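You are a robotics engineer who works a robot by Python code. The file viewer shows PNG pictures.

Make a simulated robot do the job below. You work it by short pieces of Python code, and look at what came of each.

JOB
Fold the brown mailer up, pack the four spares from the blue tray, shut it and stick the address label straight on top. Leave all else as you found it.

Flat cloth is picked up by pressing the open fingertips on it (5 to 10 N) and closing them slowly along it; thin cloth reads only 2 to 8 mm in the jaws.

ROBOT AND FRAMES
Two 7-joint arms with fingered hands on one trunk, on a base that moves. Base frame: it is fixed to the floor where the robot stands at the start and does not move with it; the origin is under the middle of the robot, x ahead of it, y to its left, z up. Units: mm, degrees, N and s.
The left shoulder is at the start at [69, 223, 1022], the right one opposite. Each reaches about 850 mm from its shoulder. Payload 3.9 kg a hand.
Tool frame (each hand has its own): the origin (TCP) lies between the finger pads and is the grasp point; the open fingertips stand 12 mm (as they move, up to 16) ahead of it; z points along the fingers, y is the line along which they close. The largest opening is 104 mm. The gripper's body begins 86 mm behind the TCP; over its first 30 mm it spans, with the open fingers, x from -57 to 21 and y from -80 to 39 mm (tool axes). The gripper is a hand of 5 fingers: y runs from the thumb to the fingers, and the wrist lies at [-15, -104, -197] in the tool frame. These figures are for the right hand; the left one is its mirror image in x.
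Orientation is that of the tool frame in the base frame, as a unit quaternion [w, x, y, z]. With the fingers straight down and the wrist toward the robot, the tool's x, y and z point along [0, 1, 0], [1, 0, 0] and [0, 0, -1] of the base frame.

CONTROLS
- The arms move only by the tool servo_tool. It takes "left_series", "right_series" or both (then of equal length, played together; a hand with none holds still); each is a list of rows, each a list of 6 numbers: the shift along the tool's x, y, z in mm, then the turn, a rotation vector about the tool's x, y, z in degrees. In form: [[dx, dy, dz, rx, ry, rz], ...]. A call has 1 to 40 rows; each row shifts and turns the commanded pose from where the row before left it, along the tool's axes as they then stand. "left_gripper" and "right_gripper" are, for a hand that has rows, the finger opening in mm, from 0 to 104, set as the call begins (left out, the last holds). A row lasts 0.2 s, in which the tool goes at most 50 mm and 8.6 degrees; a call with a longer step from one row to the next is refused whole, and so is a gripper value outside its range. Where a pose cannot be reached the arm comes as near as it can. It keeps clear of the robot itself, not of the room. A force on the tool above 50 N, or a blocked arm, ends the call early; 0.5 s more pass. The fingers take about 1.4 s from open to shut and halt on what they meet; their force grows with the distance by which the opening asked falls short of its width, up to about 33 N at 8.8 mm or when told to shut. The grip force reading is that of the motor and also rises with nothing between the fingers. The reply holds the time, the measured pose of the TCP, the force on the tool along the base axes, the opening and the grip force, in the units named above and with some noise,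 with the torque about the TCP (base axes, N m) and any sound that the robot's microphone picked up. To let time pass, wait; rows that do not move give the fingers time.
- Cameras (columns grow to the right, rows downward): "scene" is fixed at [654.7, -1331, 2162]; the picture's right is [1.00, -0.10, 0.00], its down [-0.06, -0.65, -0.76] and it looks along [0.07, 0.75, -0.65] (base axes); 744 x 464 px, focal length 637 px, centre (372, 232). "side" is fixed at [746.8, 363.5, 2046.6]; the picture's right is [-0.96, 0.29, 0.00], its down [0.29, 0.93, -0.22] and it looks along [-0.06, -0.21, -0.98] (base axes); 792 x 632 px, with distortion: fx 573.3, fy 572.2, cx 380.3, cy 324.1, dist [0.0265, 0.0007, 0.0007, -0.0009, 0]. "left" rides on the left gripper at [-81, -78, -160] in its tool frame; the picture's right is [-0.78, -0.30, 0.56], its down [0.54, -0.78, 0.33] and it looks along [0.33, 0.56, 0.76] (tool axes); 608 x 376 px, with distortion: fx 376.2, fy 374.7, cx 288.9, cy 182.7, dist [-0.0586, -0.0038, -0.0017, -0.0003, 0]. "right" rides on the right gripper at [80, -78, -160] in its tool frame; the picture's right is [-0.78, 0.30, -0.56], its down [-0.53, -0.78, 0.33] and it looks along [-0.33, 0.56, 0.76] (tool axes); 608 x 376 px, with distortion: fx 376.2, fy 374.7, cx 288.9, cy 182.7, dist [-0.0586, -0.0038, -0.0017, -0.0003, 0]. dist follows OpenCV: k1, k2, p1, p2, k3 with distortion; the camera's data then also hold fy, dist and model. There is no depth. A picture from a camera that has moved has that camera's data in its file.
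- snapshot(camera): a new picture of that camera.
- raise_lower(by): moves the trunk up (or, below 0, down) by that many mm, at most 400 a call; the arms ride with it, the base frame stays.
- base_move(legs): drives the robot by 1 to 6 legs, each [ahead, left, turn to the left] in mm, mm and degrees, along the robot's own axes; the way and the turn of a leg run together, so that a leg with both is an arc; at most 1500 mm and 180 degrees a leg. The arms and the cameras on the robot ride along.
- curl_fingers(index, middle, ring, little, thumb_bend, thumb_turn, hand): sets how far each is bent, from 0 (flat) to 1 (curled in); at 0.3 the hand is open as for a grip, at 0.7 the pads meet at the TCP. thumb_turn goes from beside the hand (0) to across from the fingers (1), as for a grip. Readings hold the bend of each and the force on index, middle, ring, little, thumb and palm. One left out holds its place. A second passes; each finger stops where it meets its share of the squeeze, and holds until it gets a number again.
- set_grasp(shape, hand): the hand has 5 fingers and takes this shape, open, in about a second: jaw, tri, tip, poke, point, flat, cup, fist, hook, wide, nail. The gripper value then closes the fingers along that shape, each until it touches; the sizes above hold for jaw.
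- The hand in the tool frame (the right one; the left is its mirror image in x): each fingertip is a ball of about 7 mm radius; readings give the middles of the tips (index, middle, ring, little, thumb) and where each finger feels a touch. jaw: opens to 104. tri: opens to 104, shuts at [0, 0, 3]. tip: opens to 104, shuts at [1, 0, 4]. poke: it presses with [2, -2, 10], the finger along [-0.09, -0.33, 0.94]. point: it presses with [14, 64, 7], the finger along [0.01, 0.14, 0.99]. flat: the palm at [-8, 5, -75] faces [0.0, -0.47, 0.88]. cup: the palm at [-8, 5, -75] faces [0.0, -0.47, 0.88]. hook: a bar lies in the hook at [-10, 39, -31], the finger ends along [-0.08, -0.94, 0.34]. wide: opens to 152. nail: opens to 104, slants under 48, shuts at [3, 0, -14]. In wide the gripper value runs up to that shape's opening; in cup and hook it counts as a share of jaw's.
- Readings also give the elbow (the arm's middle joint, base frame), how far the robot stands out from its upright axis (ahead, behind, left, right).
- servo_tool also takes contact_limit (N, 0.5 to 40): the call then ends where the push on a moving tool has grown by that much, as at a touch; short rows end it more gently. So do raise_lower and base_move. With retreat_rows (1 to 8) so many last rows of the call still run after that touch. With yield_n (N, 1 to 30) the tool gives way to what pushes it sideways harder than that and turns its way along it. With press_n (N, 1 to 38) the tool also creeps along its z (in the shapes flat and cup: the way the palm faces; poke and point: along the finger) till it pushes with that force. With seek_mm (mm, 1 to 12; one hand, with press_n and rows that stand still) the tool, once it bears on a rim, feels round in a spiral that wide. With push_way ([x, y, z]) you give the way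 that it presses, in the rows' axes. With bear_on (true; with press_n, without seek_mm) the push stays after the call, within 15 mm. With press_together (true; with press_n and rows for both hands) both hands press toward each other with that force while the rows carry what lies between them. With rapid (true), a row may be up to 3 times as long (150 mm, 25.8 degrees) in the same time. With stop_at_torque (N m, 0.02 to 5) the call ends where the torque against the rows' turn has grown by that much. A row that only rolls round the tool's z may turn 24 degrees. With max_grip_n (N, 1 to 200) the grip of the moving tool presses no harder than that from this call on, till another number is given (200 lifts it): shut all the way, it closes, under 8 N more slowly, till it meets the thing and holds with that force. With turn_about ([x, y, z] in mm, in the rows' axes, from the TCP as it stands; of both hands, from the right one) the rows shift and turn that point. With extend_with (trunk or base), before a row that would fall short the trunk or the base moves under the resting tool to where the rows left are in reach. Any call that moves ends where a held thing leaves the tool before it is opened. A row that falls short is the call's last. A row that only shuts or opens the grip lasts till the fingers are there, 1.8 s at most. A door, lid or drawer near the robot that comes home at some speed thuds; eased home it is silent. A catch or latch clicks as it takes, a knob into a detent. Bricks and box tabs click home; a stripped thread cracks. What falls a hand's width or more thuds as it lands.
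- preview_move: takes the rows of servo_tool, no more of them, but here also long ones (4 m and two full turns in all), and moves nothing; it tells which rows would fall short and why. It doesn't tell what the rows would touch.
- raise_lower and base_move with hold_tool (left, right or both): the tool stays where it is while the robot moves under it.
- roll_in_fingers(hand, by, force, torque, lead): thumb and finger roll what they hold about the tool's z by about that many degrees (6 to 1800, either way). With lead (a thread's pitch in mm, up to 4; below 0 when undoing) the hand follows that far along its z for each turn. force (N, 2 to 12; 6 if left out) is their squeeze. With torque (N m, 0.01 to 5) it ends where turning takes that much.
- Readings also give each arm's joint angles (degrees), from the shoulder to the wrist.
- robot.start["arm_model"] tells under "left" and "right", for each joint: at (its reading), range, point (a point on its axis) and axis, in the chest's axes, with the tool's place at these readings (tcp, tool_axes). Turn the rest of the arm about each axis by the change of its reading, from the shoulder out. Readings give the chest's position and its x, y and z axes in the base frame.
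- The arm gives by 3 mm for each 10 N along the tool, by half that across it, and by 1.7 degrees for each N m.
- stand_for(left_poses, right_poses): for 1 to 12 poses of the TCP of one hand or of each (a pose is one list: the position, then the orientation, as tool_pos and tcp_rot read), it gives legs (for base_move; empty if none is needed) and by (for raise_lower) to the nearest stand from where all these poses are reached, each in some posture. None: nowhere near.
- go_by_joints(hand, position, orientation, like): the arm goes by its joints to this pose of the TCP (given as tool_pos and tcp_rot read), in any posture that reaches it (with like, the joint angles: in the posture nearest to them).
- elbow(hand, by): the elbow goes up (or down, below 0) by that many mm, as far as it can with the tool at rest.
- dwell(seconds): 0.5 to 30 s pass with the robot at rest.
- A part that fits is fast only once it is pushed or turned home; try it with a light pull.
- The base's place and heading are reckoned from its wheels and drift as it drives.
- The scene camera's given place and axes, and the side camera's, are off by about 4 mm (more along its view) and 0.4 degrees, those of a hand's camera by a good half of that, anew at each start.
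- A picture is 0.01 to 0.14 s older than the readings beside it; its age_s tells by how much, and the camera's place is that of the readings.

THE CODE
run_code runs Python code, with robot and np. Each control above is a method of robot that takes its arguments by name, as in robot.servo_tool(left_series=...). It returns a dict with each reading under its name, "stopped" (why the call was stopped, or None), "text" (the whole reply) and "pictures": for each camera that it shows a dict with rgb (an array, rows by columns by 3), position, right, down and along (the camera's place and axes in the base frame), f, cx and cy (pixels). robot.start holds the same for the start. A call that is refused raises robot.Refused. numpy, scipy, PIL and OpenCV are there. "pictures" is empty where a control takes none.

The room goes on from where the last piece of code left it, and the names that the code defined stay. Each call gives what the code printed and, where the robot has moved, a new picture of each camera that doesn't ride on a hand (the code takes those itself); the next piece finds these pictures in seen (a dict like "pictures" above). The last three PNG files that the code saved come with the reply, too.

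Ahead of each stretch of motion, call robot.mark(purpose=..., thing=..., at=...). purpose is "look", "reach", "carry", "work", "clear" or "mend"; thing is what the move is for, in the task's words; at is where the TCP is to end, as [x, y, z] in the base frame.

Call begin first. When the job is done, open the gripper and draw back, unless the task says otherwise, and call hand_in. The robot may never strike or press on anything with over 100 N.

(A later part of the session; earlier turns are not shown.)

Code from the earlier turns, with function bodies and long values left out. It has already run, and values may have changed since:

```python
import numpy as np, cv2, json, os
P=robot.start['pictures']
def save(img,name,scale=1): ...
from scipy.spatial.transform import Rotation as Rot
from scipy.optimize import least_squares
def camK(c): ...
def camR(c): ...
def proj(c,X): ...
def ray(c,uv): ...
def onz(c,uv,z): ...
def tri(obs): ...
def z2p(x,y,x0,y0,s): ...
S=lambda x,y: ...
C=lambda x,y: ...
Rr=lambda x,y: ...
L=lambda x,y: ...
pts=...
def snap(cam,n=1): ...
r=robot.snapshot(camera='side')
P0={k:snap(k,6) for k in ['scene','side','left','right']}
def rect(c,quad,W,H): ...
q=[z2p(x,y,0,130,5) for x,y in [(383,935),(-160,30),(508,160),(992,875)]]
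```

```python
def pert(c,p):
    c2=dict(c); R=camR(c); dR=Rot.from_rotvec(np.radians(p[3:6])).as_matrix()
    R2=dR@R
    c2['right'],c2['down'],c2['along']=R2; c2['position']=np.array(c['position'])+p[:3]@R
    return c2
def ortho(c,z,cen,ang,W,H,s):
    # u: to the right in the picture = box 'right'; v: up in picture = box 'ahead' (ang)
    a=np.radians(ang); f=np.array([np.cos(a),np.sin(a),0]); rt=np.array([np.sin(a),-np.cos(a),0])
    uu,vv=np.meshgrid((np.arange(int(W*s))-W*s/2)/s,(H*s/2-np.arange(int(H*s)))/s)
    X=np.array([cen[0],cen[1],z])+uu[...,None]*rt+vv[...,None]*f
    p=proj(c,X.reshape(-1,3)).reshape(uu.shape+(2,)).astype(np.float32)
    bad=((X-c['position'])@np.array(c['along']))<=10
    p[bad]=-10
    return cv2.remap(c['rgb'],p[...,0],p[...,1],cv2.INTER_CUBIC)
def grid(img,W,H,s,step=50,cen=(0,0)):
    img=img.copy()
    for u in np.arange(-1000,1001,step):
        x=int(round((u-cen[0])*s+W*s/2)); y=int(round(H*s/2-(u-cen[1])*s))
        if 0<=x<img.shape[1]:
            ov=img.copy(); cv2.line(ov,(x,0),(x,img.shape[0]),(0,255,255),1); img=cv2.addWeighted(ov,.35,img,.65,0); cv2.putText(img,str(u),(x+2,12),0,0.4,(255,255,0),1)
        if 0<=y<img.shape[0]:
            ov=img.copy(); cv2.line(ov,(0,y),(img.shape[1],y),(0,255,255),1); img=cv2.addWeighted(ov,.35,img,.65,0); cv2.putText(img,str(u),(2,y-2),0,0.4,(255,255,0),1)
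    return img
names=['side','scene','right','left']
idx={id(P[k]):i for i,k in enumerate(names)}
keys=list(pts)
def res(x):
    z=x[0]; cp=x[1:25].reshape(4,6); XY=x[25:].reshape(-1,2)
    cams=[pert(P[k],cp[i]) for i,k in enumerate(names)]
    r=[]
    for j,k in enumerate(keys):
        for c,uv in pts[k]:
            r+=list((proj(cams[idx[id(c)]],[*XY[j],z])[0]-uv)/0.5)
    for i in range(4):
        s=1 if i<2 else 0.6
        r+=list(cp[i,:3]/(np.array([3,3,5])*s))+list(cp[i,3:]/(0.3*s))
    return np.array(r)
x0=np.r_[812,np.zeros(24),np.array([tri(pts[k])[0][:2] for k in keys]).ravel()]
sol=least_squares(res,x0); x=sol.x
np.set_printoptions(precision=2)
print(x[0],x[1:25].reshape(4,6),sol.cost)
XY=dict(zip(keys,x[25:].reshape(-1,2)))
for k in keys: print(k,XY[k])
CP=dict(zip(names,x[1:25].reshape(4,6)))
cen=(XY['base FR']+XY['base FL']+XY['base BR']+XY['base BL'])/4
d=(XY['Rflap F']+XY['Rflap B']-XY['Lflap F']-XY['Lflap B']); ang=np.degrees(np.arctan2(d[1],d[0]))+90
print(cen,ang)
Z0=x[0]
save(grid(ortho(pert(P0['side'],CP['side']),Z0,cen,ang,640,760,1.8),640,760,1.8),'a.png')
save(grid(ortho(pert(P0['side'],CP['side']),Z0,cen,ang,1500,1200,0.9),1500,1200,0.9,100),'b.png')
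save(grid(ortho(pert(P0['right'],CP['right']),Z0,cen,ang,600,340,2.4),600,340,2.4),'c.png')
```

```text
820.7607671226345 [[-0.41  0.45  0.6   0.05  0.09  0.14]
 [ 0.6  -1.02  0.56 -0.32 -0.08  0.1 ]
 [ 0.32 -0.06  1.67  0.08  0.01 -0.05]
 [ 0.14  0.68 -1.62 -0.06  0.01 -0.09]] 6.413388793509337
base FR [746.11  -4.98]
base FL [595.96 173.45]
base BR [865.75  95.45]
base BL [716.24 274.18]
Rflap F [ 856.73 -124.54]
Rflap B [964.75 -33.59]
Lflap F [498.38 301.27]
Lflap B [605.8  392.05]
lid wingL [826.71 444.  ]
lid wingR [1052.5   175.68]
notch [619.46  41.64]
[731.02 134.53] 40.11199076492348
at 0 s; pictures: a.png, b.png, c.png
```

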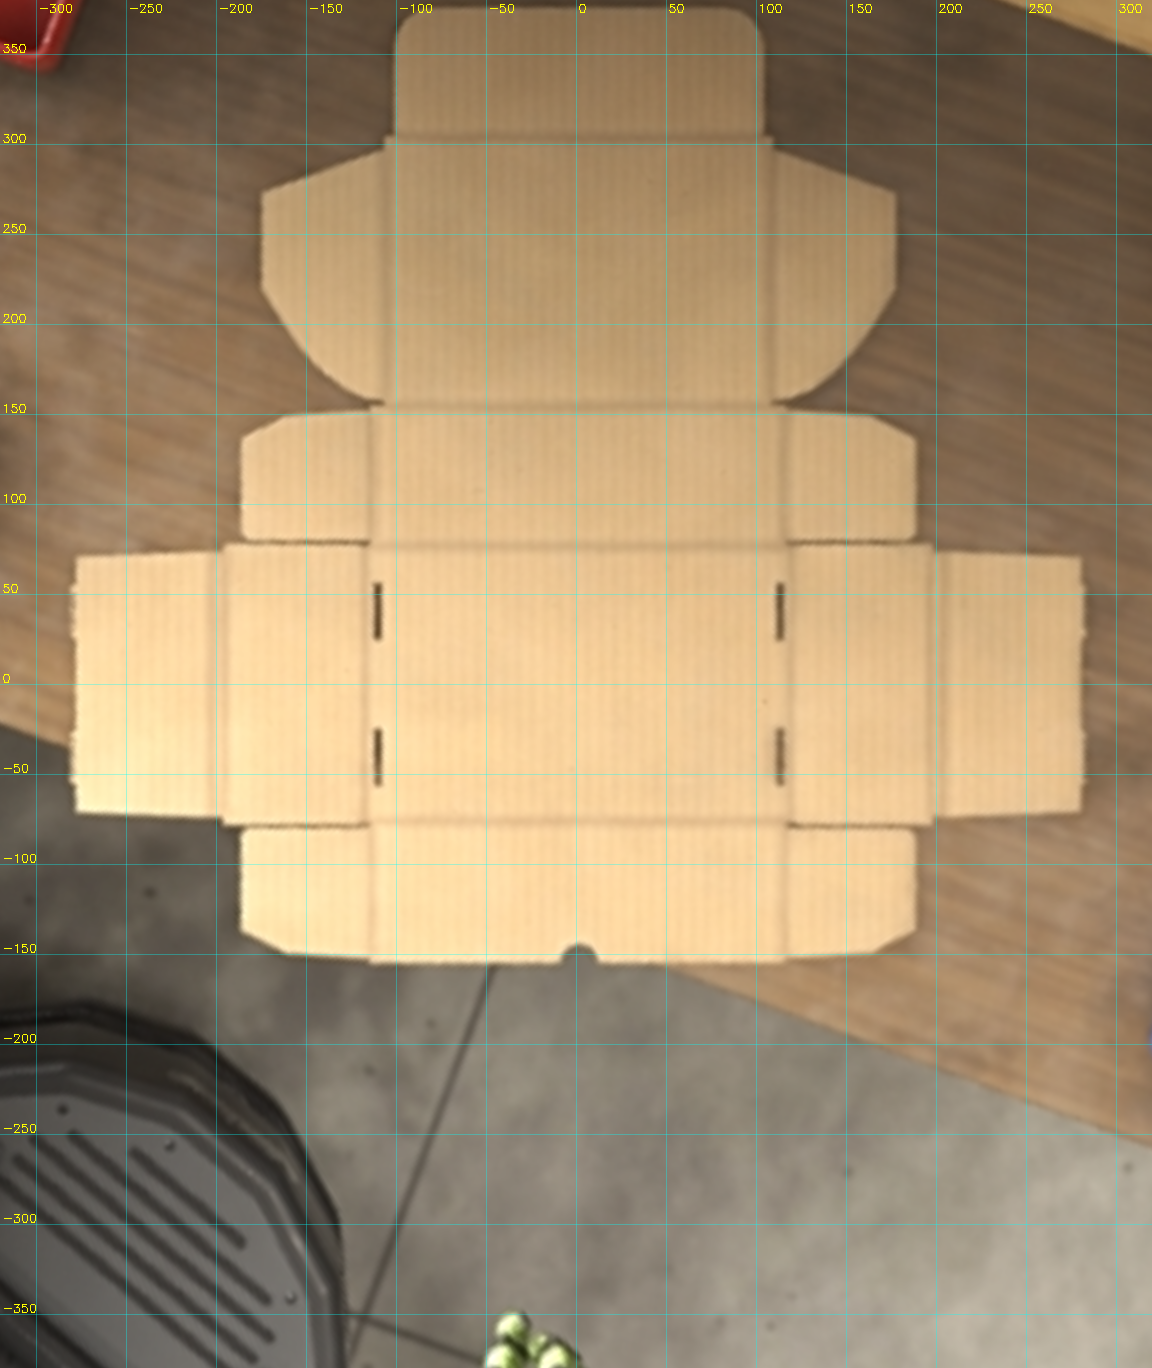

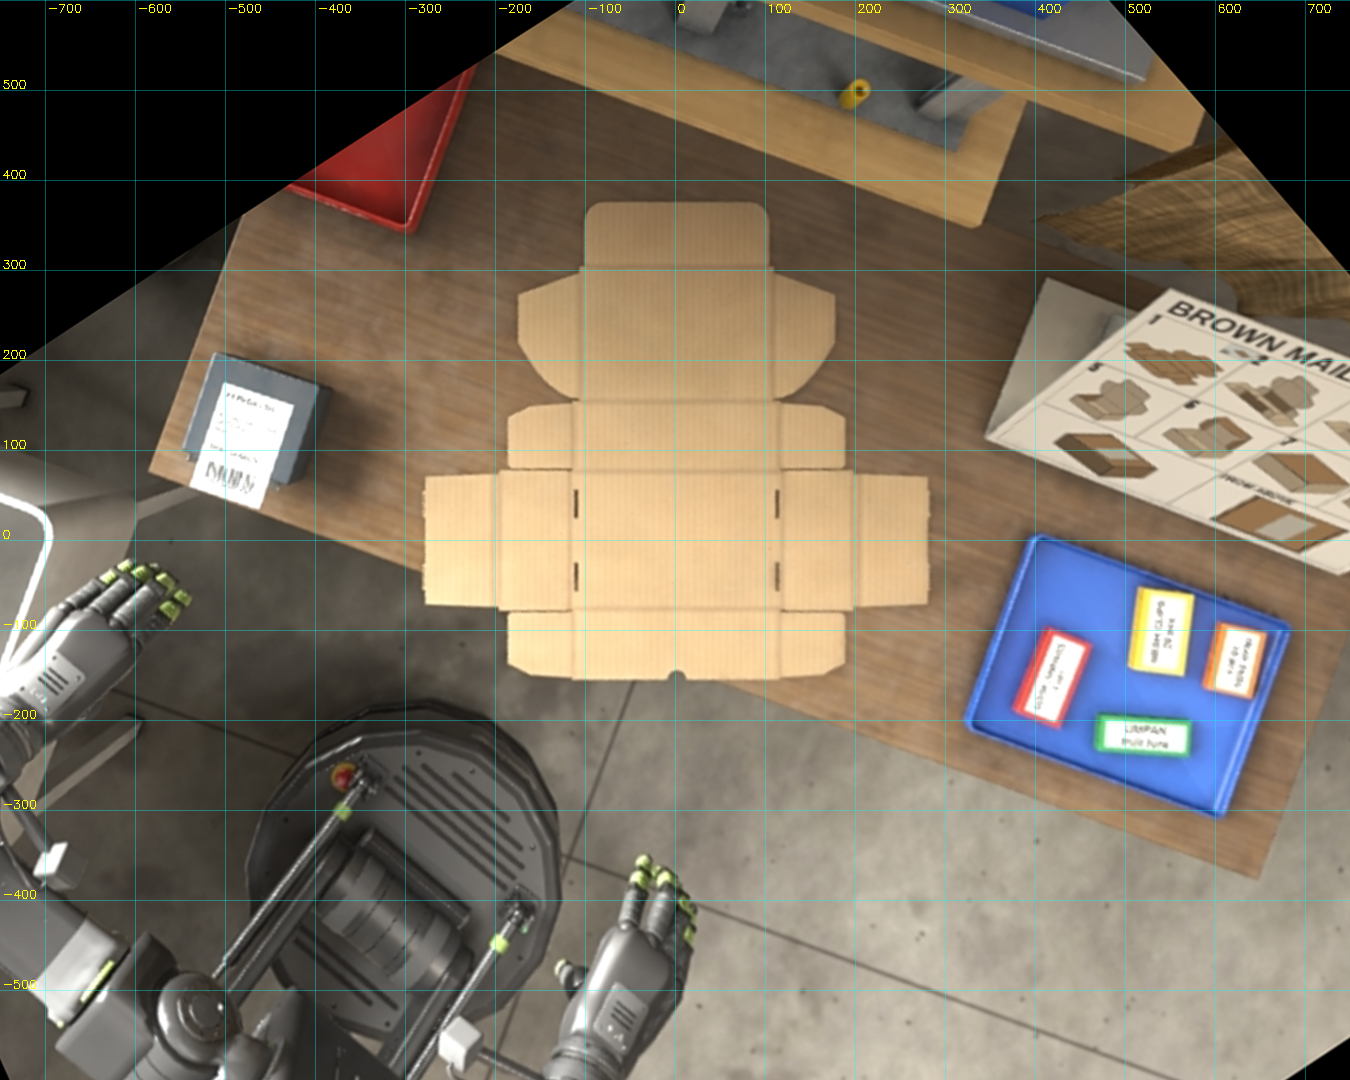

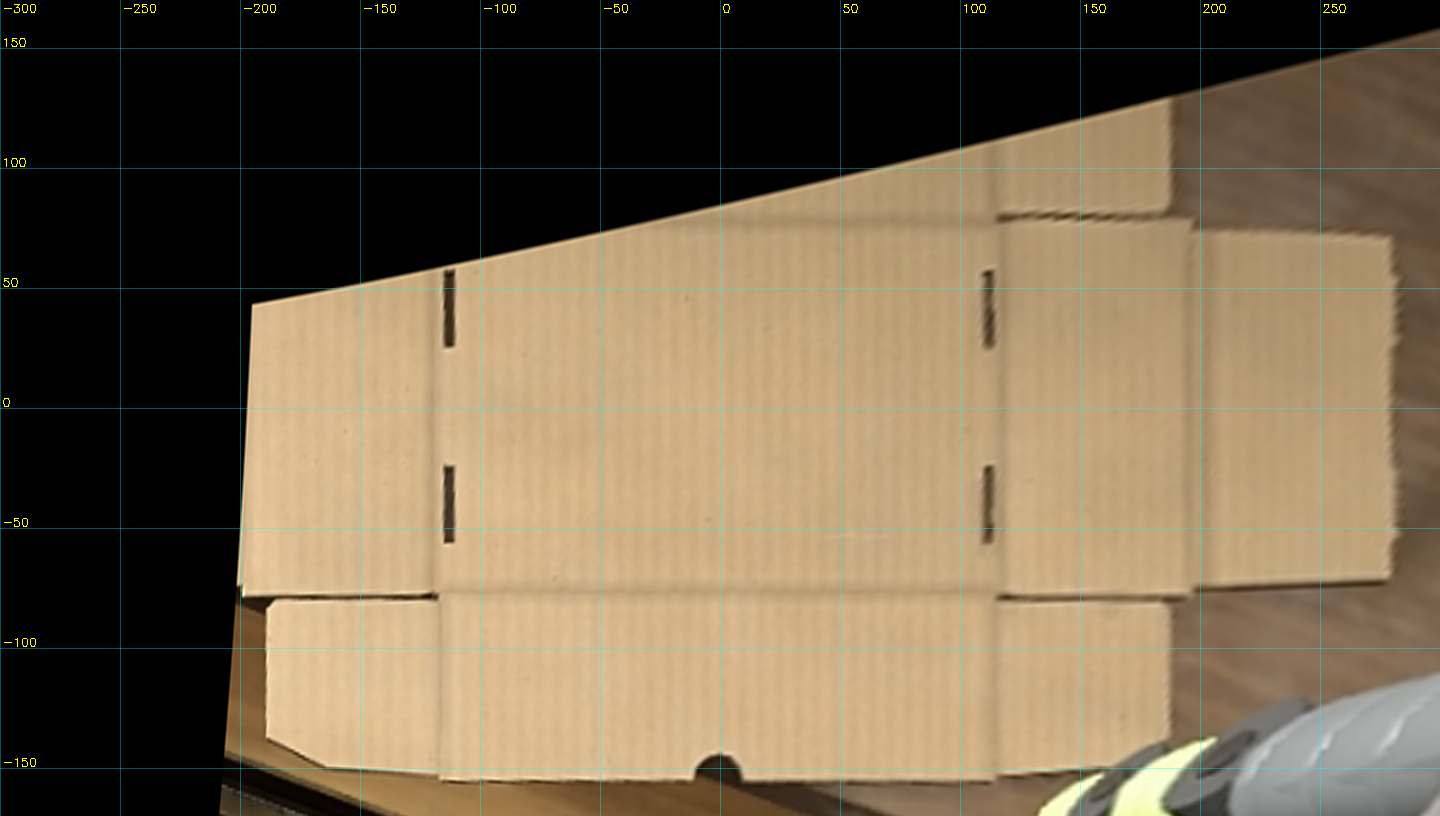

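```python
def cal(c,k): return pert(c,CP[k])
sd=cal(P0['side'],'side'); sc=cal(P0['scene'],'scene'); lc=cal(P0['left'],'left'); rc=cal(P0['right'],'right')
print('table corners', onz(sd,[[221,73],[578,533]],819), onz(sc,[[251.5,169.5],[628,383]],819))
print('shelf corner', tri([(sd,np.array([134,397.])),(sc,np.array([468,137.]))]))
print('shelf2 corner', tri([(sd,np.array([20,373.])),(sc,np.array([475,47.]))]))
print('base front', onz(sd,[[479,290],[520,350],[560,359],[500,235],[640,300]],250))
save(P0['side']['rgb'][110:250,430:610],'a.png',6)
save(P0['side']['rgb'][350:580,460:792],'b.png',4)
save(P0['scene']['rgb'][40:320,120:300],'c.png',4.5)
```

```text
table corners [[ 856.06 -601.73  819.  ]
 [ 413.61  633.06  819.  ]] [[ 407.82  633.01  819.  ]
 [1403.8  -413.23  819.  ]]
shelf corner (array([1075.84,  183.21, 1196.23]), [3.3, 1.6])
shelf2 corner (array([1071.26,  183.86, 1466.25]), [0.3, 0.1])
base front [[ 293.7   -32.03  250.  ]
 [ 234.03  192.97  250.  ]
 [ 123.34  256.64  250.  ]
 [ 165.36 -191.28  250.  ]
 [-190.56  150.43  250.  ]]
at 0 s; pictures: a.png, b.png, c.png
```

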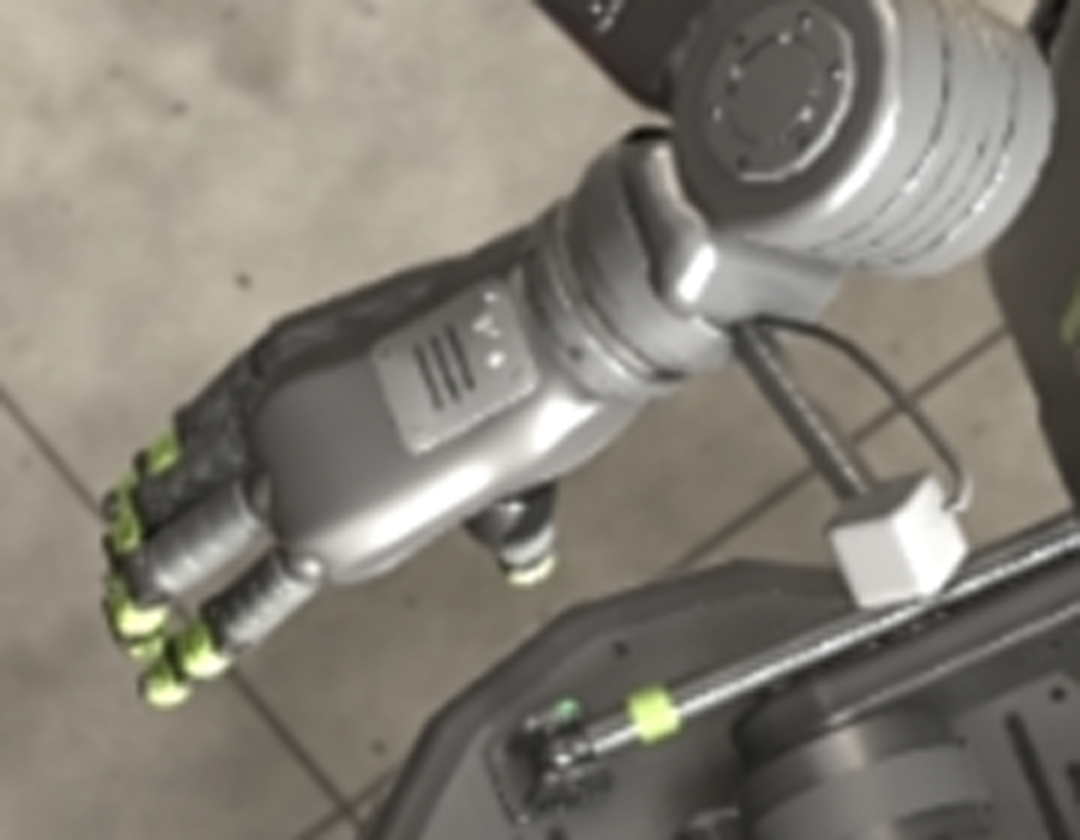

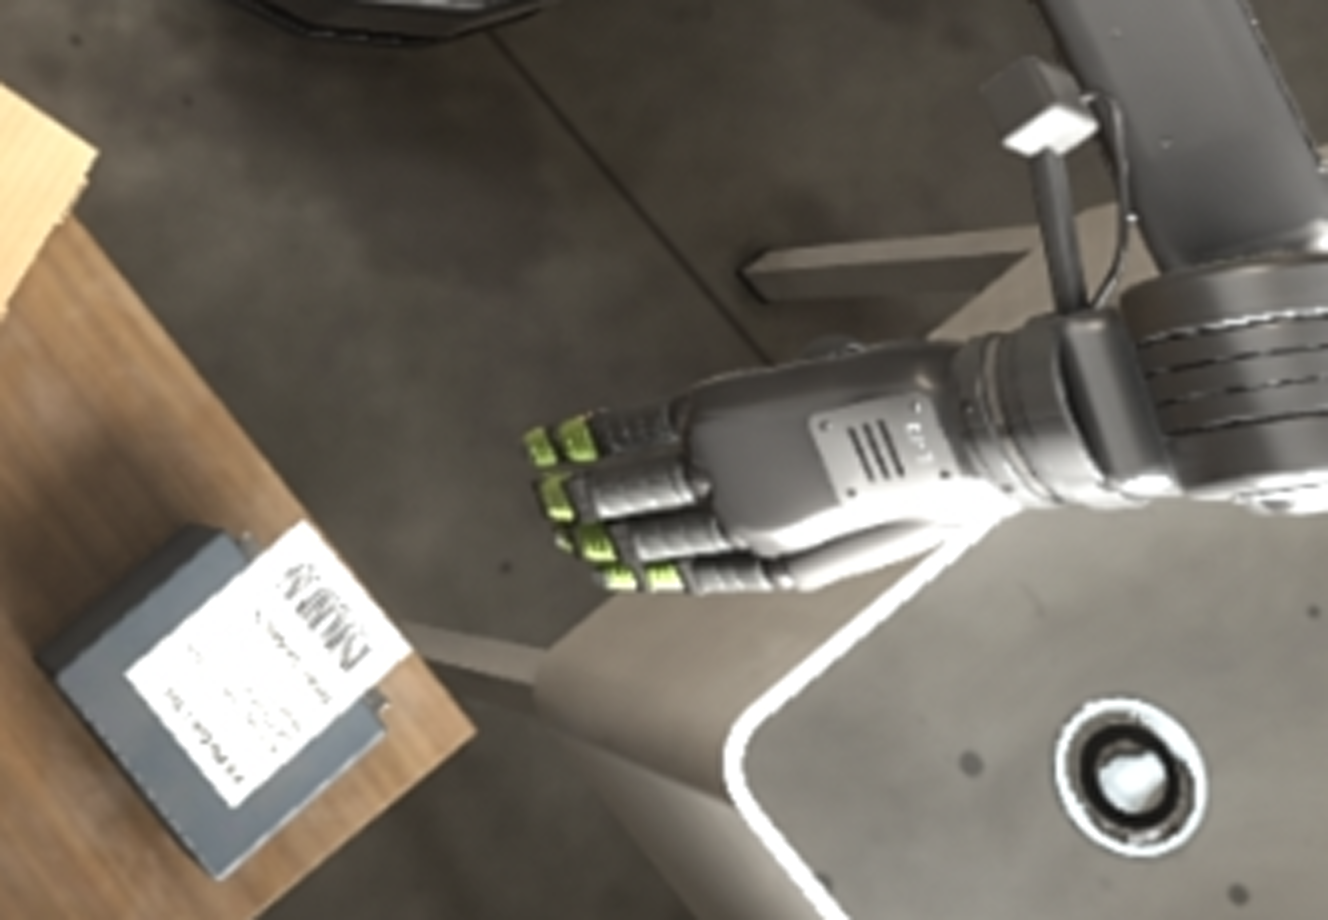

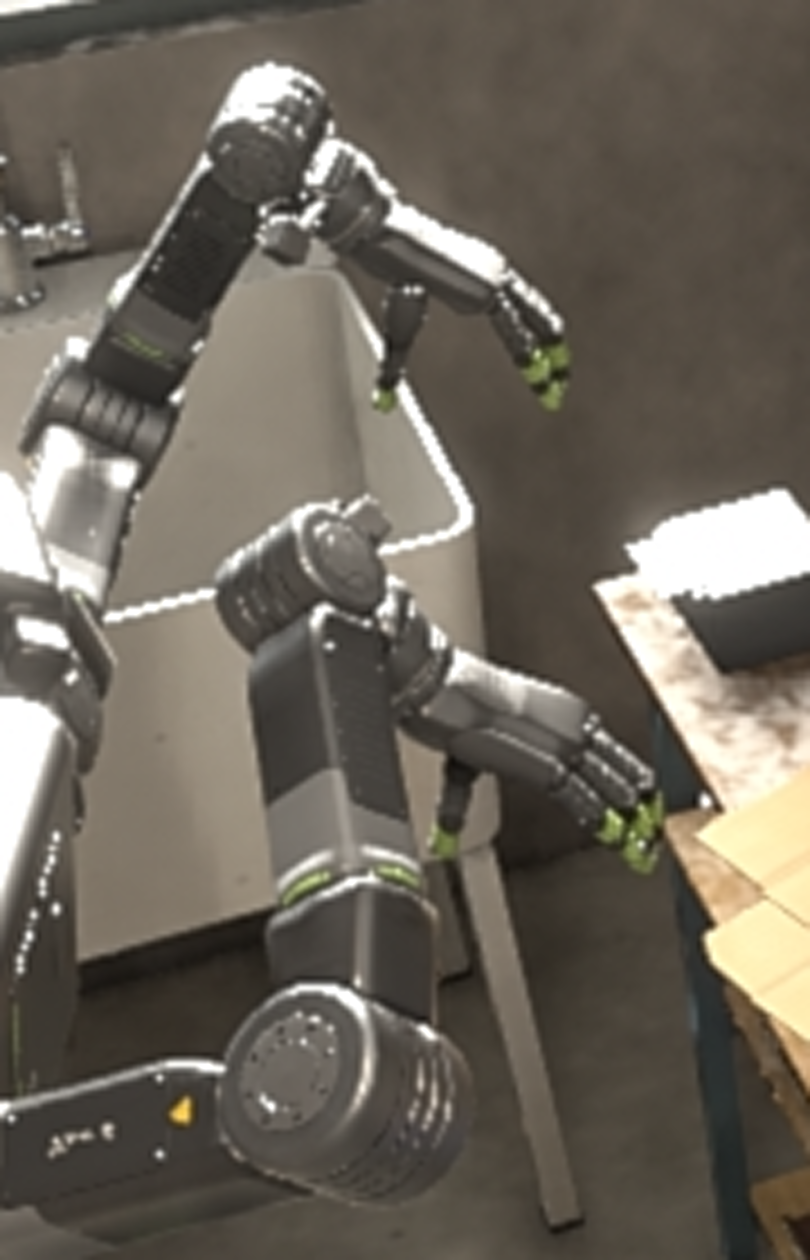

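```python
np.set_printoptions(precision=1,suppress=True,linewidth=170)
AM=robot.start['arm_model']; ST=dict(robot.start)
def q2R(q): return Rot.from_quat([q[1],q[2],q[3],q[0]]).as_matrix()
def R2q(R):
    q=Rot.from_matrix(R).as_quat(); return [float(q[3]),float(q[0]),float(q[1]),float(q[2])]
def rv(v): return Rot.from_rotvec(np.radians(np.array(v,float))).as_matrix()
def fk(h,q):
    m=AM[h]; R=np.eye(3); t=np.zeros(3); pts=[]; axs=[]
    for i in range(7):
        a=np.array(m['axis'][i]); a=a/np.linalg.norm(a); p=np.array(m['point'][i])
        pts.append(R@p+t); axs.append(R@a)
        Ri=rv(a*(q[i]-m['at'][i])); t=t+R@(p-Ri@p); R=R@Ri
    return R@np.array(m['tcp'])+t, R@np.array(m['tool_axes']).T, np.array(pts), np.array(axs)
def ik(h,p,R,chest,q0,wq=0.15):
    cp,cR=chest; pl=cR.T@(p-cp); Rl=cR.T@R
    rg=np.array(AM[h]['range']); mid=rg.mean(1); half=(rg[:,1]-rg[:,0])/2
    def f(q):
        a,b,_,_=fk(h,q)
        u,s,vt=np.linalg.svd(b); b=u@vt
        return np.r_[a-pl,3*np.degrees(Rot.from_matrix(b@Rl.T).as_rotvec()),wq*10*((q-mid)/half)**3,0.01*(q-q0)]
    s=least_squares(f,np.clip(q0,rg[:,0]+1,rg[:,1]-1),bounds=(rg[:,0],rg[:,1]))
    r=f(s.x); _,_,pts,_=fk(h,s.x)
    return s.x,np.linalg.norm(r[:3]),np.linalg.norm(r[3:6])/3,pts@cR.T+cp
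class BF:
    def __init__(s,c,ang,z):
        a=np.radians(ang); s.o=np.array([c[0],c[1],z]); s.ang=ang
        s.R=np.array([[np.sin(a),np.cos(a),0],[-np.cos(a),np.sin(a),0],[0,0,1]])
    def w(s,p): return np.array(p,float)@s.R.T+s.o
    def l(s,p): return (np.array(p,float)-s.o)@s.R
B=BF(cen,ang,Z0)
RD=np.array([[-1,0,0],[0,1,0],[0,0,-1.]]) # tool axes in box frame, standard pose
def ori(yaw=0,pitch=0,roll=0):
    # yaw: to the left about Z; pitch: fingers swing forward/up; roll about the forward axis
    return rv([0,0,yaw])@rv([0,roll,0])@rv([pitch,0,0])@RD
def chest_at(v,u,up,head=0,pitch=12):
    Rb=B.R@rv([0,0,90+head]); o=B.w([u,v,0]); o[2]=0
    return o+Rb@np.array([31,0,1028+up]), Rb@rv([0,pitch,0])
def tp(tip_b,Rb,tip_t): return np.array(tip_b,float)-Rb@np.array(tip_t,float)
FT=[0,106,-19]
tests=[('right',[40,45,10],ori()),('right',[0,-76,50],ori()),('left',tp([-70,-140,-10],ori(-45,28),FT),ori(-45,28)),
('left',tp([-100,190,20],ori(-80,28),FT),ori(-80,28)),('left',[-115,0,25],ori(-90)),('right',[115,0,25],ori(90)),('right',[620,-135,10],ori(0)),('right',[520,-215,10],ori(0)),('left',[-100,76,300],ori(-45,20))]
q0={'left':np.array([40,40,0,90,0,-40,0.]),'right':np.array([40,40,0,90,0,40,0.])}
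for v in (-550,-620):
  for up in (100,230):
    print('stand',v,up); ch=chest_at(v,0,up)
    for h,p,R in tests:
        q,e,ea,pp=ik(h,B.w(p),B.R@R,ch,np.array(ST[h+'_joint angles']))
        print('  ',h,np.round(p),q,round(e,1),round(ea,1),'elbow',B.l(pp[3]))
print(onz(sd,[[530,22],[590,0]],0))
```

```text
stand -550 100
   right [40 45 10] [  98.2   21.8 -101.5   92.8 -132.    69.   -96.9] 0.0 0.0 elbow [ 328.7 -170.6  274.6]
   right [  0 -76  50] [ 107.4   17.9 -105.6  115.5 -128.2   82.5  -75.6] 0.0 0.0 elbow [ 307.7 -164.4  324. ]
   left [-130. -200.  -77.] [-15.8  36.9 -10.7 130.1  53.5 -30.4 -30.7] 0.0 0.0 elbow [-415.1 -586.4   57.4]
   left [-183.  175.  -47.] [  78.9   12.    -3.7    7.4   73.5  -75.7 -106.2] 23.3 9.8 elbow [-288.  -178.2  193.2]
   left [-115    0   25] [ 66.1  29.3 -44.1  81.9  84.1 -85.6 -52.3] 0.0 0.0 elbow [-369.3 -235.5  140.9]
   right [115   0  25] [ 129.    29.1 -147.   106.9 -107.1    2.9 -172. ] 22.5 21.8 elbow [ 375.3 -213.8  416.4]
   right [ 620 -135   10] [  29.8  105.2  -52.2   96.3  -90.1   17.6 -172. ] 8.5 8.4 elbow [ 545.5 -491.2  369.6]
   right [ 520 -215   10] [  66.3  114.5  -86.1  117.6  -96.8   21.  -171.1] 0.0 0.0 elbow [ 531.6 -576.1  368.3]
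   left [-100   76  300] [-45.2 138.4  68.4  89.8 115.7 -34.4  -1.9] 0.0 0.0 elbow [-424.  -260.8  433.9]
stand -550 230
   right [40 45 10] [  84.6   17.5 -105.9   80.8 -144.9   59.2  -92.5] 0.0 0.0 elbow [ 305.4 -179.1  328.8]
   right [  0 -76  50] [  90.2   16.  -111.9  106.5 -146.7   77.7  -73. ] 0.0 0.0 elbow [ 297.3 -169.2  356.8]
   left [-130. -200.  -77.] [-14.1  22.3 -10.4 104.7  81.8 -29.2 -76.8] 0.0 0.0 elbow [-342.3 -597.1  148.2]
   left [-183.  175.  -47.] [  68.8   10.6  -15.3    7.3   88.   -61.5 -116.4] 47.3 17.9 elbow [-276.4 -200.2  269.8]
   left [-115    0   25] [ 54.2  23.1 -40.3  70.5  74.9 -78.7 -66.6] 0.0 0.0 elbow [-337.8 -263.8  213.8]
   right [115   0  25] [ 105.9   22.7 -147.    73.7 -164.   -31.5 -120.2] 4.7 7.9 elbow [ 341.7 -174.3  433.1]
   right [ 620 -135   10] [ 113.3   87.6 -147.    82.8  -96.8    6.8 -172. ] 6.7 6.8 elbow [ 552.  -453.4  416.9]
   right [ 520 -215   10] [  83.1  100.  -119.7  105.4 -146.2    8.7 -128.6] 0.0 0.0 elbow [ 550.7 -522.2  432. ]
   left [-100   76  300] [ 66.   28.1 -29.8  96.1  60.8 -71.3  -5.6] 0.0 0.0 elbow [-366.8 -233.1  272.4]
stand -620 100
   right [40 45 10] [  97.5   15.9 -100.2   73.7 -126.6   61.6 -108.9] 0.0 0.0 elbow [ 296.  -231.9  270.5]
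   right [  0 -76  50] [ 104.6   17.8 -102.5  101.7 -127.8   76.7  -87.8] 0.0 0.0 elbow [ 306.8 -233.4  309.5]
   left [-130. -200.  -77.] [ -1.1  33.3 -12.9 121.1  56.9 -37.  -31.3] 0.0 0.0 elbow [-397.8 -594.4   27.1]
   left [-183.  175.  -47.] [  80.3   10.9  -17.7    7.3   86.8  -63.3 -105.9] 51.2 20.0 elbow [-276.8 -244.   199.1]
   left [-115    0   25] [ 74.4  19.6 -43.4  57.6  81.8 -87.4 -64.7] 0.0 0.0 elbow [-317.9 -266.5  168.6]
   right [115   0  25] [ 114.8   19.7 -147.    59.8 -164.   -51.5 -108.7] 7.0 12.6 elbow [ 325.6 -243.1  352.1]
   right [ 620 -135   10] [ -10.9   99.5   -5.4   85.8  -90.    24.2 -172. ] 8.9 8.7 elbow [ 548.6 -512.6  338.7]
   right [ 520 -215   10] [  72.5  103.   -83.7  109.3  -99.9   30.3 -167.1] 0.0 0.0 elbow [ 548.8 -597.4  327. ]
   left [-100   76  300] [-54.3 147.   75.8  69.1 122.3 -40.4 -16. ] 0.0 0.0 elbow [-382.7 -287.9  410.7]
stand -620 230
   right [40 45 10] [  84.8   10.4 -104.4   60.  -135.9   49.8 -105.4] 0.0 0.0 elbow [ 264.9 -241.3  328.4]
   right [  0 -76  50] [  89.6   15.2 -107.8   92.9 -143.3   69.6  -83.9] 0.0 0.0 elbow [ 292.4 -238.7  354.3]
   left [-130. -200.  -77.] [ -1.8  21.5 -12.5  96.7  78.6 -31.9 -70.8] 0.0 0.0 elbow [-337.7 -604.7  128.1]
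   left [-183.  175.  -47.] [  70.9    9.3  -27.9    7.3  100.2  -50.6 -115.9] 79.5 26.7 elbow [-264.8 -263.8  277.8]
   left [-115    0   25] [ 65.9  12.1 -36.9  41.7  72.4 -79.7 -80.8] 0.0 0.0 elbow [-278.3 -280.7  253.3]
   right [115   0  25] [  98.3   14.5 -147.    46.4 -164.   -48.7 -114.7] 2.8 8.5 elbow [ 296.4 -232.9  391.8]
   right [ 620 -135   10] [  98.5   76.9 -132.3   73.2  -90.2    7.6 -172. ] 8.5 8.1 elbow [ 540.8 -463.2  409.6]
   right [ 520 -215   10] [  58.3   90.4  -90.    97.5 -127.4   11.8 -142.1] 0.0 0.0 elbow [ 552.8 -538.3  416.1]
   left [-100   76  300] [ 73.1  20.8 -29.6  76.1  61.5 -68.6 -17.2] 0.0 0.0 elbow [-328.5 -271.5  296.2]
[[ -339.5 -1107.2     0. ]
 [ -610.1 -1131.3    -0. ]]
at 0 s; pictures: none, as the robot has not moved
```

```python
ql=np.array(ST['left_joint angles'])
print(fk('left',ql)[:2]); print(fk('right',ql)[:2])
qn=np.array([50,25,-30,80,75,-75,-30.])
for v in (-550,):
  for up in (50,200):
    print('stand',v,up); ch=chest_at(v,0,up)
    for h,p,R in tests:
        q,e,ea,pp=ik(h,B.w(p),B.R@R,ch,qn)
        print('  ',h,np.round(p),q,round(e,1),round(ea,1),'elbow',B.l(pp[3]))
```

```text
(array([306.4, 482.6, 128.8]), array([[ 0. ,  1. ,  0.2],
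       [ 1. , -0. ,  0. ],
       [ 0. ,  0.2, -1. ]]))
(array([ 306.8, -487.1,  126.7]), array([[-0. ,  1. ,  0.2],
       [ 1. ,  0. ,  0. ],
       [ 0. ,  0.2, -1. ]]))
stand -550 50
   right [40 45 10] [ 77.3  19.2 -64.9  94.7  33.6 -90.5  61.5] 0.0 0.0 elbow [ 315.6 -190.8  125.5]
   right [  0 -76  50] [ 97.5  19.7 -86.  116.3  50.3 -97.2  92.5] 0.0 0.0 elbow [ 317.1 -166.9  226. ]
   left [-130. -200.  -77.] [-15.7  27.4  -0.9 138.3  54.4 -46.8 -31.6] 0.0 0.0 elbow [-372.  -598.1  -16.7]
   left [-183.  175.  -47.] [  83.3   13.5  -19.4    7.4   88.1  -78.9 -102. ] 17.5 7.5 elbow [-290.9 -171.7  166. ]
   left [-115    0   25] [ 76.6  33.8 -54.1  83.5  93.9 -82.6 -48.2] 0.0 0.0 elbow [-390.  -221.9  141. ]
   right [115   0  25] [ 76.9  33.4 -54.4  83.5  93.7 -82.5 -47.7] 0.0 0.0 elbow [ 391.9 -220.3  140. ]
   right [ 620 -135   10] [  2.3  59.4  40.4  89.   69.3 -79.8 -20.6] 0.0 0.0 elbow [ 513.4 -492.2   92.5]
   right [ 520 -215   10] [-15.2  45.6  56.2 119.6  67.2 -86.6  -8.9] 0.0 0.0 elbow [ 470.4 -570.4   50. ]
   left [-100   76  300] [ 97.5  31.  -42.9  84.7  77.2 -76.9   2.1] 0.0 0.0 elbow [-378.  -193.1  242.8]
stand -550 200
   right [40 45 10] [ 51.7  11.2 -50.9  84.5   9.4 -77.7  49.1] 0.0 0.0 elbow [ 273.2 -263.9  157.8]
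   right [  0 -76  50] [ 42.8   9.6 -54.7 109.4   0.5 -98.1  55.3] 0.0 0.0 elbow [ 263.4 -304.1  125.4]
   left [-130. -200.  -77.] [ -6.5  44.2 -31.5 111.1  65.8  -7.8 -42.9] 0.0 0.0 elbow [-442.1 -541.3  165.2]
   left [-183.  175.  -47.] [  71.3   11.8  -25.     7.3   96.9  -64.2 -114.1] 40.4 15.8 elbow [-279.7 -194.6  251.3]
   left [-115    0   25] [ 60.5  28.5 -50.4  74.1  83.6 -74.9 -61.8] 0.0 0.0 elbow [-364.  -251.2  214.8]
   right [115   0  25] [ 60.8  28.3 -50.7  74.2  83.3 -74.8 -61.3] 0.0 0.0 elbow [ 366.3 -250.   213.6]
   right [ 620 -135   10] [  1.9  49.6  29.7  78.6  66.1 -62.7 -31.6] 0.0 0.0 elbow [ 480.6 -499.9  193.8]
   right [ 520 -215   10] [-13.5  30.9  43.1 109.1  55.5 -70.7 -24.2] 0.0 0.0 elbow [ 404.6 -585.8  145. ]
   left [-100   76  300] [ 73.4  32.3 -36.7  95.5  66.  -69.   -1.4] 0.0 0.0 elbow [-386.  -224.6  279.1]
at 0 s; pictures: none, as the robot has not moved
```

```python
tests=[('right',[40,45,10],ori()),('right',[0,-76,60],ori()),('right',[0,-76,150],ori()),('left',tp([-70,-140,-10],ori(-55,28),FT),ori(-55,28)),('left',tp([-70,-40,55],ori(-55,28),FT),ori(-55,28)),
('left',tp([-100,190,20],ori(-80,20),FT),ori(-80,20)),('left',tp([-100,10,100],ori(-80,20),FT),ori(-80,20)),('left',tp([-262,-55,-10],ori(-20,28),FT),ori(-20,28)),('left',[-115,0,25],ori(-90)),('right',[115,0,25],ori(90)),('right',tp([262,0,20],ori(20,20),FT),ori(20,20)),('right',[620,-135,10],ori(0)),('right',[520,-215,10],ori(0)),('left',[-100,76,300],ori(-45,20)),('right',[0,76,280],ori(0,0))]
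for (u,v,hd) in ((-120,-490,-12),(-80,-520,-10)):
  for up in (80,200):
    print('stand',u,v,hd,up); ch=chest_at(v,u,up,hd)
    for h,p,R in tests:
        q,e,ea,pp=ik(h,B.w(p),B.R@R,ch,qn)
        print('  ',h,np.round(p),np.round(q),round(e,1),round(ea,1),'elbow',np.round(B.l(pp[3])))
print(B.w([-100,-510,0]))
save(P0['scene']['rgb'][200:464,240:480],'a.png',4)
```

```text
stand -120 -490 -12 80
   right [40 45 10] [ 67.  23. -59. 104.  31. -87.  50.] 0.0 0.0 elbow [ 278. -240.  110.]
   right [  0 -76  60] [ 87.  29. -80. 129.  44. -96.  81.] 0.0 0.0 elbow [ 311. -217.  204.]
   right [  0 -76 150] [108.  29. -81. 128.  64. -94.  85.] 0.0 0.0 elbow [ 314. -211.  311.]
   left [-139. -189.  -77.] [-27.  24. -13. 141.  36. -35. -29.] 0.0 0.0 elbow [-486. -521.   35.]
   left [-139.  -89.  -12.] [ -2.  27.  -9. 139.  42. -54. -15.] 0.0 0.0 elbow [-476. -396.   -9.]
   left [-192.  174.  -34.] [ 57.  30. -25.  61.  91. -72. -68.] 0.0 0.0 elbow [-432. -133.   90.]
   left [-192.   -6.   46.] [ 33.  50. -17. 116.  91. -65. -36.] 0.0 0.0 elbow [-545. -232.   88.]
   left [-291. -135.  -77.] [-39.   5.  13. 141.  36. -29. -25.] 0.0 0.0 elbow [-406. -604.   58.]
   left [-115    0   25] [ 65.  40. -51. 107.  82. -75. -25.] 0.0 0.0 elbow [-473. -125.  134.]
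   right [115   0  25] [ 75.  35. -57.  83.  98. -85. -61.] 0.0 0.0 elbow [ 336. -258.  162.]
   right [294. -87. -34.] [  5.  39.  14. 114.  69. -59. -30.] 0.0 0.0 elbow [ 317. -524.   27.]
   right [ 620 -135   10] [ 40.  69.  -8.  57.  87. -69. -43.] 0.0 0.0 elbow [ 427. -459.  180.]
   right [ 520 -215   10] [ -3.  55.  41.  96.  74. -79. -28.] 0.0 0.0 elbow [ 378. -557.  104.]
   left [-100   76  300] [ 94.  39. -46. 109.  66. -80.  29.] 0.0 0.0 elbow [-457.  -79.  258.]
   right [  0  76 280] [116.  16. -74.  84.  71. -91.  54.] 0.0 0.0 elbow [ 250. -183.  364.]
stand -120 -490 -12 200
   right [40 45 10] [ 45.  15. -47.  95.  13. -76.  37.] 0.0 0.0 elbow [ 225. -301.  140.]
   right [  0 -76  60] [ 38.  19. -53. 123.   7. -96.  46.] 0.0 0.0 elbow [ 233. -341.  121.]
   right [  0 -76 150] [ 77.  28. -77. 129.  36. -98.  77.] 0.0 0.0 elbow [ 306. -231.  279.]
   left [-139. -189.  -77.] [-21.  29. -24. 117.  50. -13. -44.] 0.0 0.0 elbow [-502. -484.  148.]
   left [-139.  -89.  -12.] [ -8.  27. -15. 121.  49. -33. -34.] 0.0 0.0 elbow [-478. -427.  116.]
   left [-192.  174.  -34.] [ 55.  21. -21.  38.  89. -70. -90.] 0.0 0.0 elbow [-385. -133.  190.]
   left [-192.   -6.   46.] [ 22.  42. -17. 106.  87. -60. -53.] 0.0 0.0 elbow [-520. -273.  160.]
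   left [-291. -135.  -77.] [-34.  11.   4. 117.  52.  -9. -43.] 0.0 0.0 elbow [-432. -576.  164.]
   left [-115    0   25] [ 49.  36. -49.  98.  72. -68. -37.] 0.0 0.0 elbow [-461. -166.  191.]
   right [115   0  25] [ 62.  30. -54.  74.  89. -80. -72.] 0.0 0.0 elbow [ 310. -274.  222.]
   right [294. -87. -34.] [  3.  34.   6.  98.  73. -45. -49.] 0.0 0.0 elbow [ 289. -531.  128.]
   right [ 620 -135   10] [ 39.  57.  -6.  43.  83. -61. -57.] 0.0 0.0 elbow [ 403. -431.  248.]
   right [ 520 -215   10] [ -3.  47.  31.  87.  70. -67. -39.] 0.0 0.0 elbow [ 348. -557.  186.]
   left [-100   76  300] [ 69.  38. -38. 117.  52. -76.  25.] 0.0 0.0 elbow [-459. -108.  270.]
   right [  0  76 280] [ 99.  18. -72.  94.  56. -89.  58.] 0.0 0.0 elbow [ 263. -177.  388.]
stand -80 -520 -10 80
   right [40 45 10] [ 69.  18. -60.  97.  30. -87.  51.] 0.0 0.0 elbow [ 283. -237.  116.]
   right [  0 -76  60] [ 88.  23. -81. 122.  44. -96.  82.] 0.0 0.0 elbow [ 313. -213.  210.]
   right [  0 -76 150] [108.  23. -83. 121.  63. -94.  85.] 0.0 0.0 elbow [ 315. -208.  315.]
   left [-139. -189.  -77.] [-24.  27.  -5. 138.  52. -38. -37.] 0.0 0.0 elbow [-460. -539.   32.]
   left [-139.  -89.  -12.] [  2.  32.  -4. 134.  54. -53. -21.] 0.0 0.0 elbow [-459. -414.    1.]
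   left [-192.  174.  -34.] [ 66.  27. -26.  43.  92. -78. -79.] 0.0 0.0 elbow [-379. -142.  121.]
   left [-192.   -6.   46.] [ 38.  50. -17. 107.  97. -69. -44.] 0.0 0.0 elbow [-509. -262.   94.]
   left [-291. -135.  -77.] [-31.   9.  20. 137.  47. -36. -30.] 0.0 0.0 elbow [-377. -605.   30.]
   left [-115    0   25] [ 66.  41. -50. 100.  86. -76. -34.] 0.0 0.0 elbow [-449. -166.  140.]
   right [115   0  25] [ 76.  30. -57.  78.  96. -84. -59.] 0.0 0.0 elbow [ 347. -253.  161.]
   right [294. -87. -34.] [  8.  38.   8. 116.  61. -57. -22.] 0.0 0.0 elbow [ 355. -526.   22.]
   right [ 620 -135   10] [ 31.  69.  -2.  67.  84. -66. -34.] 0.0 0.0 elbow [ 465. -488.  175.]
   right [ 520 -215   10] [ -4.  53.  40. 103.  70. -79. -21.] 0.0 0.0 elbow [ 413. -573.   95.]
   left [-100   76  300] [ 92.  40. -43. 103.  69. -78.  20.] 0.0 0.0 elbow [-436. -124.  250.]
   right [  0  76 280] [116.  10. -74.  76.  69. -90.  53.] 0.0 0.0 elbow [ 247. -188.  365.]
stand -80 -520 -10 200
   right [40 45 10] [ 50.  12. -51.  88.  13. -75.  41.] 0.0 0.0 elbow [ 241. -293.  153.]
   right [  0 -76  60] [ 44.  15. -57. 116.   7. -96.  51.] 0.0 0.0 elbow [ 249. -326.  132.]
   right [  0 -76 150] [ 80.  22. -78. 121.  37. -97.  78.] 0.0 0.0 elbow [ 308. -225.  286.]
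   left [-139. -189.  -77.] [-14.  41. -28. 114.  60.  -8. -43.] 0.0 0.0 elbow [-506. -471.  164.]
   left [-139.  -89.  -12.] [ -3.  32. -13. 116.  62. -33. -41.] 0.0 0.0 elbow [-461. -438.  124.]
   left [-192.  174.  -34.] [  71.   16.  -15.    8.   84.  -72. -107.] 5.2 2.1 elbow [-321. -122.  254.]
   left [-192.   -6.   46.] [ 27.  42. -17.  97.  92. -65. -60.] 0.0 0.0 elbow [-482. -295.  165.]
   left [-291. -135.  -77.] [-21.  54. -28. 114. 109.  29. -68.] 0.0 0.0 elbow [-559. -459.  225.]
   left [-115    0   25] [ 52.  36. -47.  91.  77. -70. -45.] 0.0 0.0 elbow [-432. -200.  199.]
   right [115   0  25] [ 64.  25. -54.  70.  87. -79. -70.] 0.0 0.0 elbow [ 320. -271.  222.]
   right [294. -87. -34.] [  4.  34.   0. 100.  65. -41. -39.] 0.0 0.0 elbow [ 330. -539.  126.]
   right [ 620 -135   10] [ 30.  58.  -2.  56.  81. -58. -46.] 0.0 0.0 elbow [ 439. -468.  238.]
   right [ 520 -215   10] [ -4.  44.  30.  94.  65. -66. -31.] 0.0 0.0 elbow [ 378. -577.  176.]
   left [-100   76  300] [ 69.  39. -35. 111.  57. -73.  16.] 0.0 0.0 elbow [-438. -154.  270.]
   right [  0  76 280] [ 99.  13. -72.  86.  54. -88.  58.] 0.0 0.0 elbow [ 262. -181.  390.]
[ 276.5 -117.6  820.8]
at 0 s; pictures: a.png
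```

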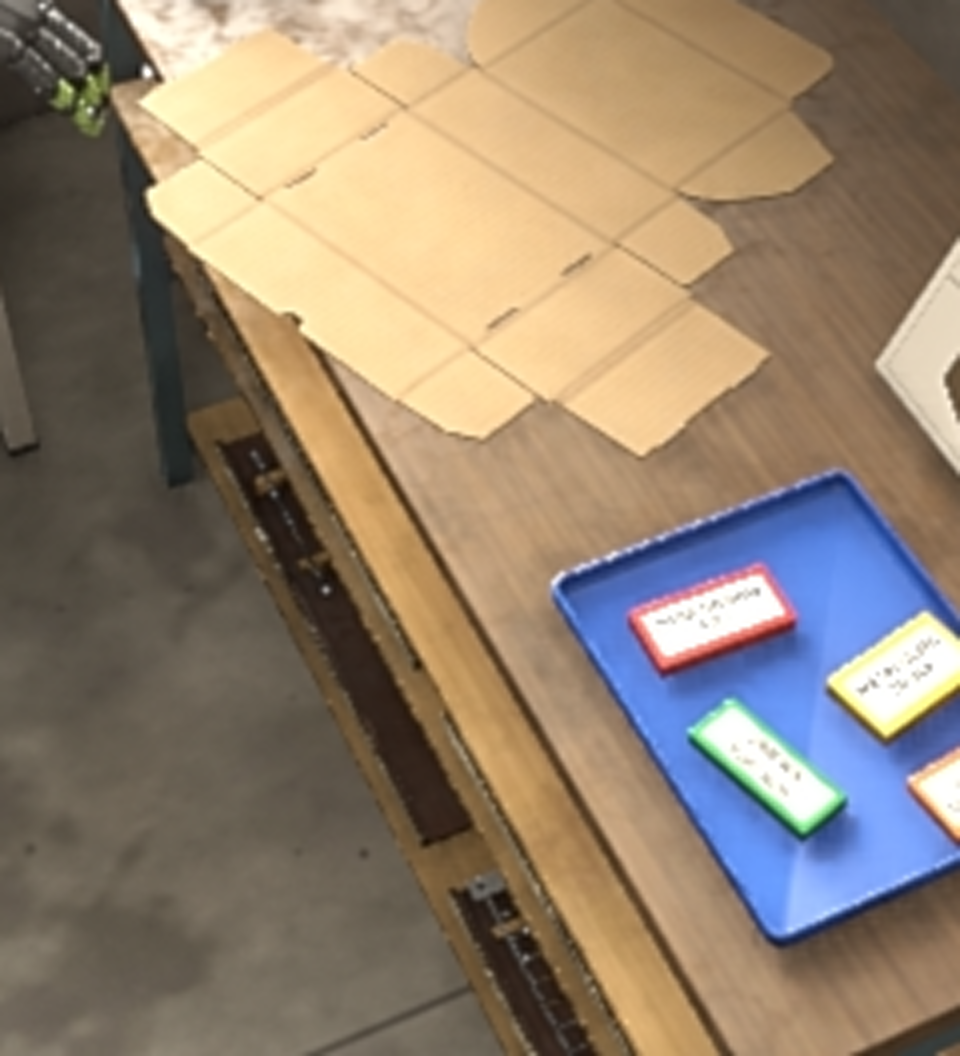

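```python
nT=np.array([0.9415,0.3371,0])
X,e=tri([(lc,z2p(769,589,0,0,2)),(sc,z2p(138,565,240,110,5))]); print('under-shelf corner',X,e,X@nT)
def upd(r):
    for k,v in r.items():
        if k not in('pictures','text'): ST[k]=v
    return r
def pose(h): return np.array(ST[h+'_tool_pos'],float), q2R(ST[h+'_tcp_rot'])
def chest(): return np.array(ST['chest position'],float), np.array(ST['chest axes'],float).T
robot.mark(purpose='reach',thing='brown mailer',at=[658,107,1070])
r=upd(robot.raise_lower(by=170,hold_tool='both')); print(r['stopped'])
# a leg with way and turn is an arc: print the result to see where it lands
print(r['text'])
```

```text
under-shelf corner [441.1 602.6 587.9] [0.6, 0.2] 618.4057603586831
None
time_s: 3.2
left_tool_pos: [359.1, 486.6, 1088.0]
left_tcp_rot: [0.0, 0.707, 0.707, -0.002]
left_wrist_force: [0.4, -0.4, -0.3]
left_torque: [0.03, 0.01, 0.0]
left_gripper_width: 103.6
left_finger_force: 0.2
left_shape: jaw
left_bend: [0.3, 0.3, 0.3, 0.3, 0.3, 0.97]
left_finger forces: [0.1, 0.0, 0.1, 0.0, 0.1, 0.0]
left_fingertips: [[-6.6, 57.8, 2.0], [11.7, 58.5, 4.0], [28.3, 60.8, 1.0], [42.1, 56.3, -19.1], [0.2, -58.9, 1.7]]
left_joint angles: [7.1, 62.6, 36.1, 114.7, 69.4, -101.2, 7.3]
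left_elbow: [44.4, 520.1, 1066.9]
right_tool_pos: [436.4, 9.3, 1068.4]
right_tcp_rot: [-0.002, 0.707, 0.707, -0.001]
right_wrist_force: [0.3, -0.7, -0.4]
right_torque: [0.04, -0.03, 0.0]
right_gripper_width: 103.4
right_finger_force: 0.0
right_shape: jaw
right_bend: [0.3, 0.3, 0.3, 0.3, 0.3, 0.97]
right_finger forces: [0.0, 0.0, 0.0, 0.0, 0.0, 0.0]
right_fingertips: [[5.5, 58.0, 3.3], [-10.6, 59.4, 3.8], [-28.6, 59.1, 0.3], [-42.4, 57.5, -18.3], [0.3, -59.5, 2.8]]
right_joint angles: [96.9, 18.5, -84.4, 111.5, -119.2, 96.0, -90.1]
right_elbow: [329.5, -307.5, 1239.1]
trunk travel left (down, up): [-320.0, 71.0]
robot x, y, heading: [-0.8, 1.8, -0.0]
stands out: [513.0, 355.0, 588.0, 364.0]
chest position: [-23.5, 2.3, 1205.6]
chest axes: [[0.9998, 0.0, -0.0206], [0.0, 1.0, -0.002], [0.0206, 0.002, 0.9998]]
at 3 s; pictures: scene, side
```

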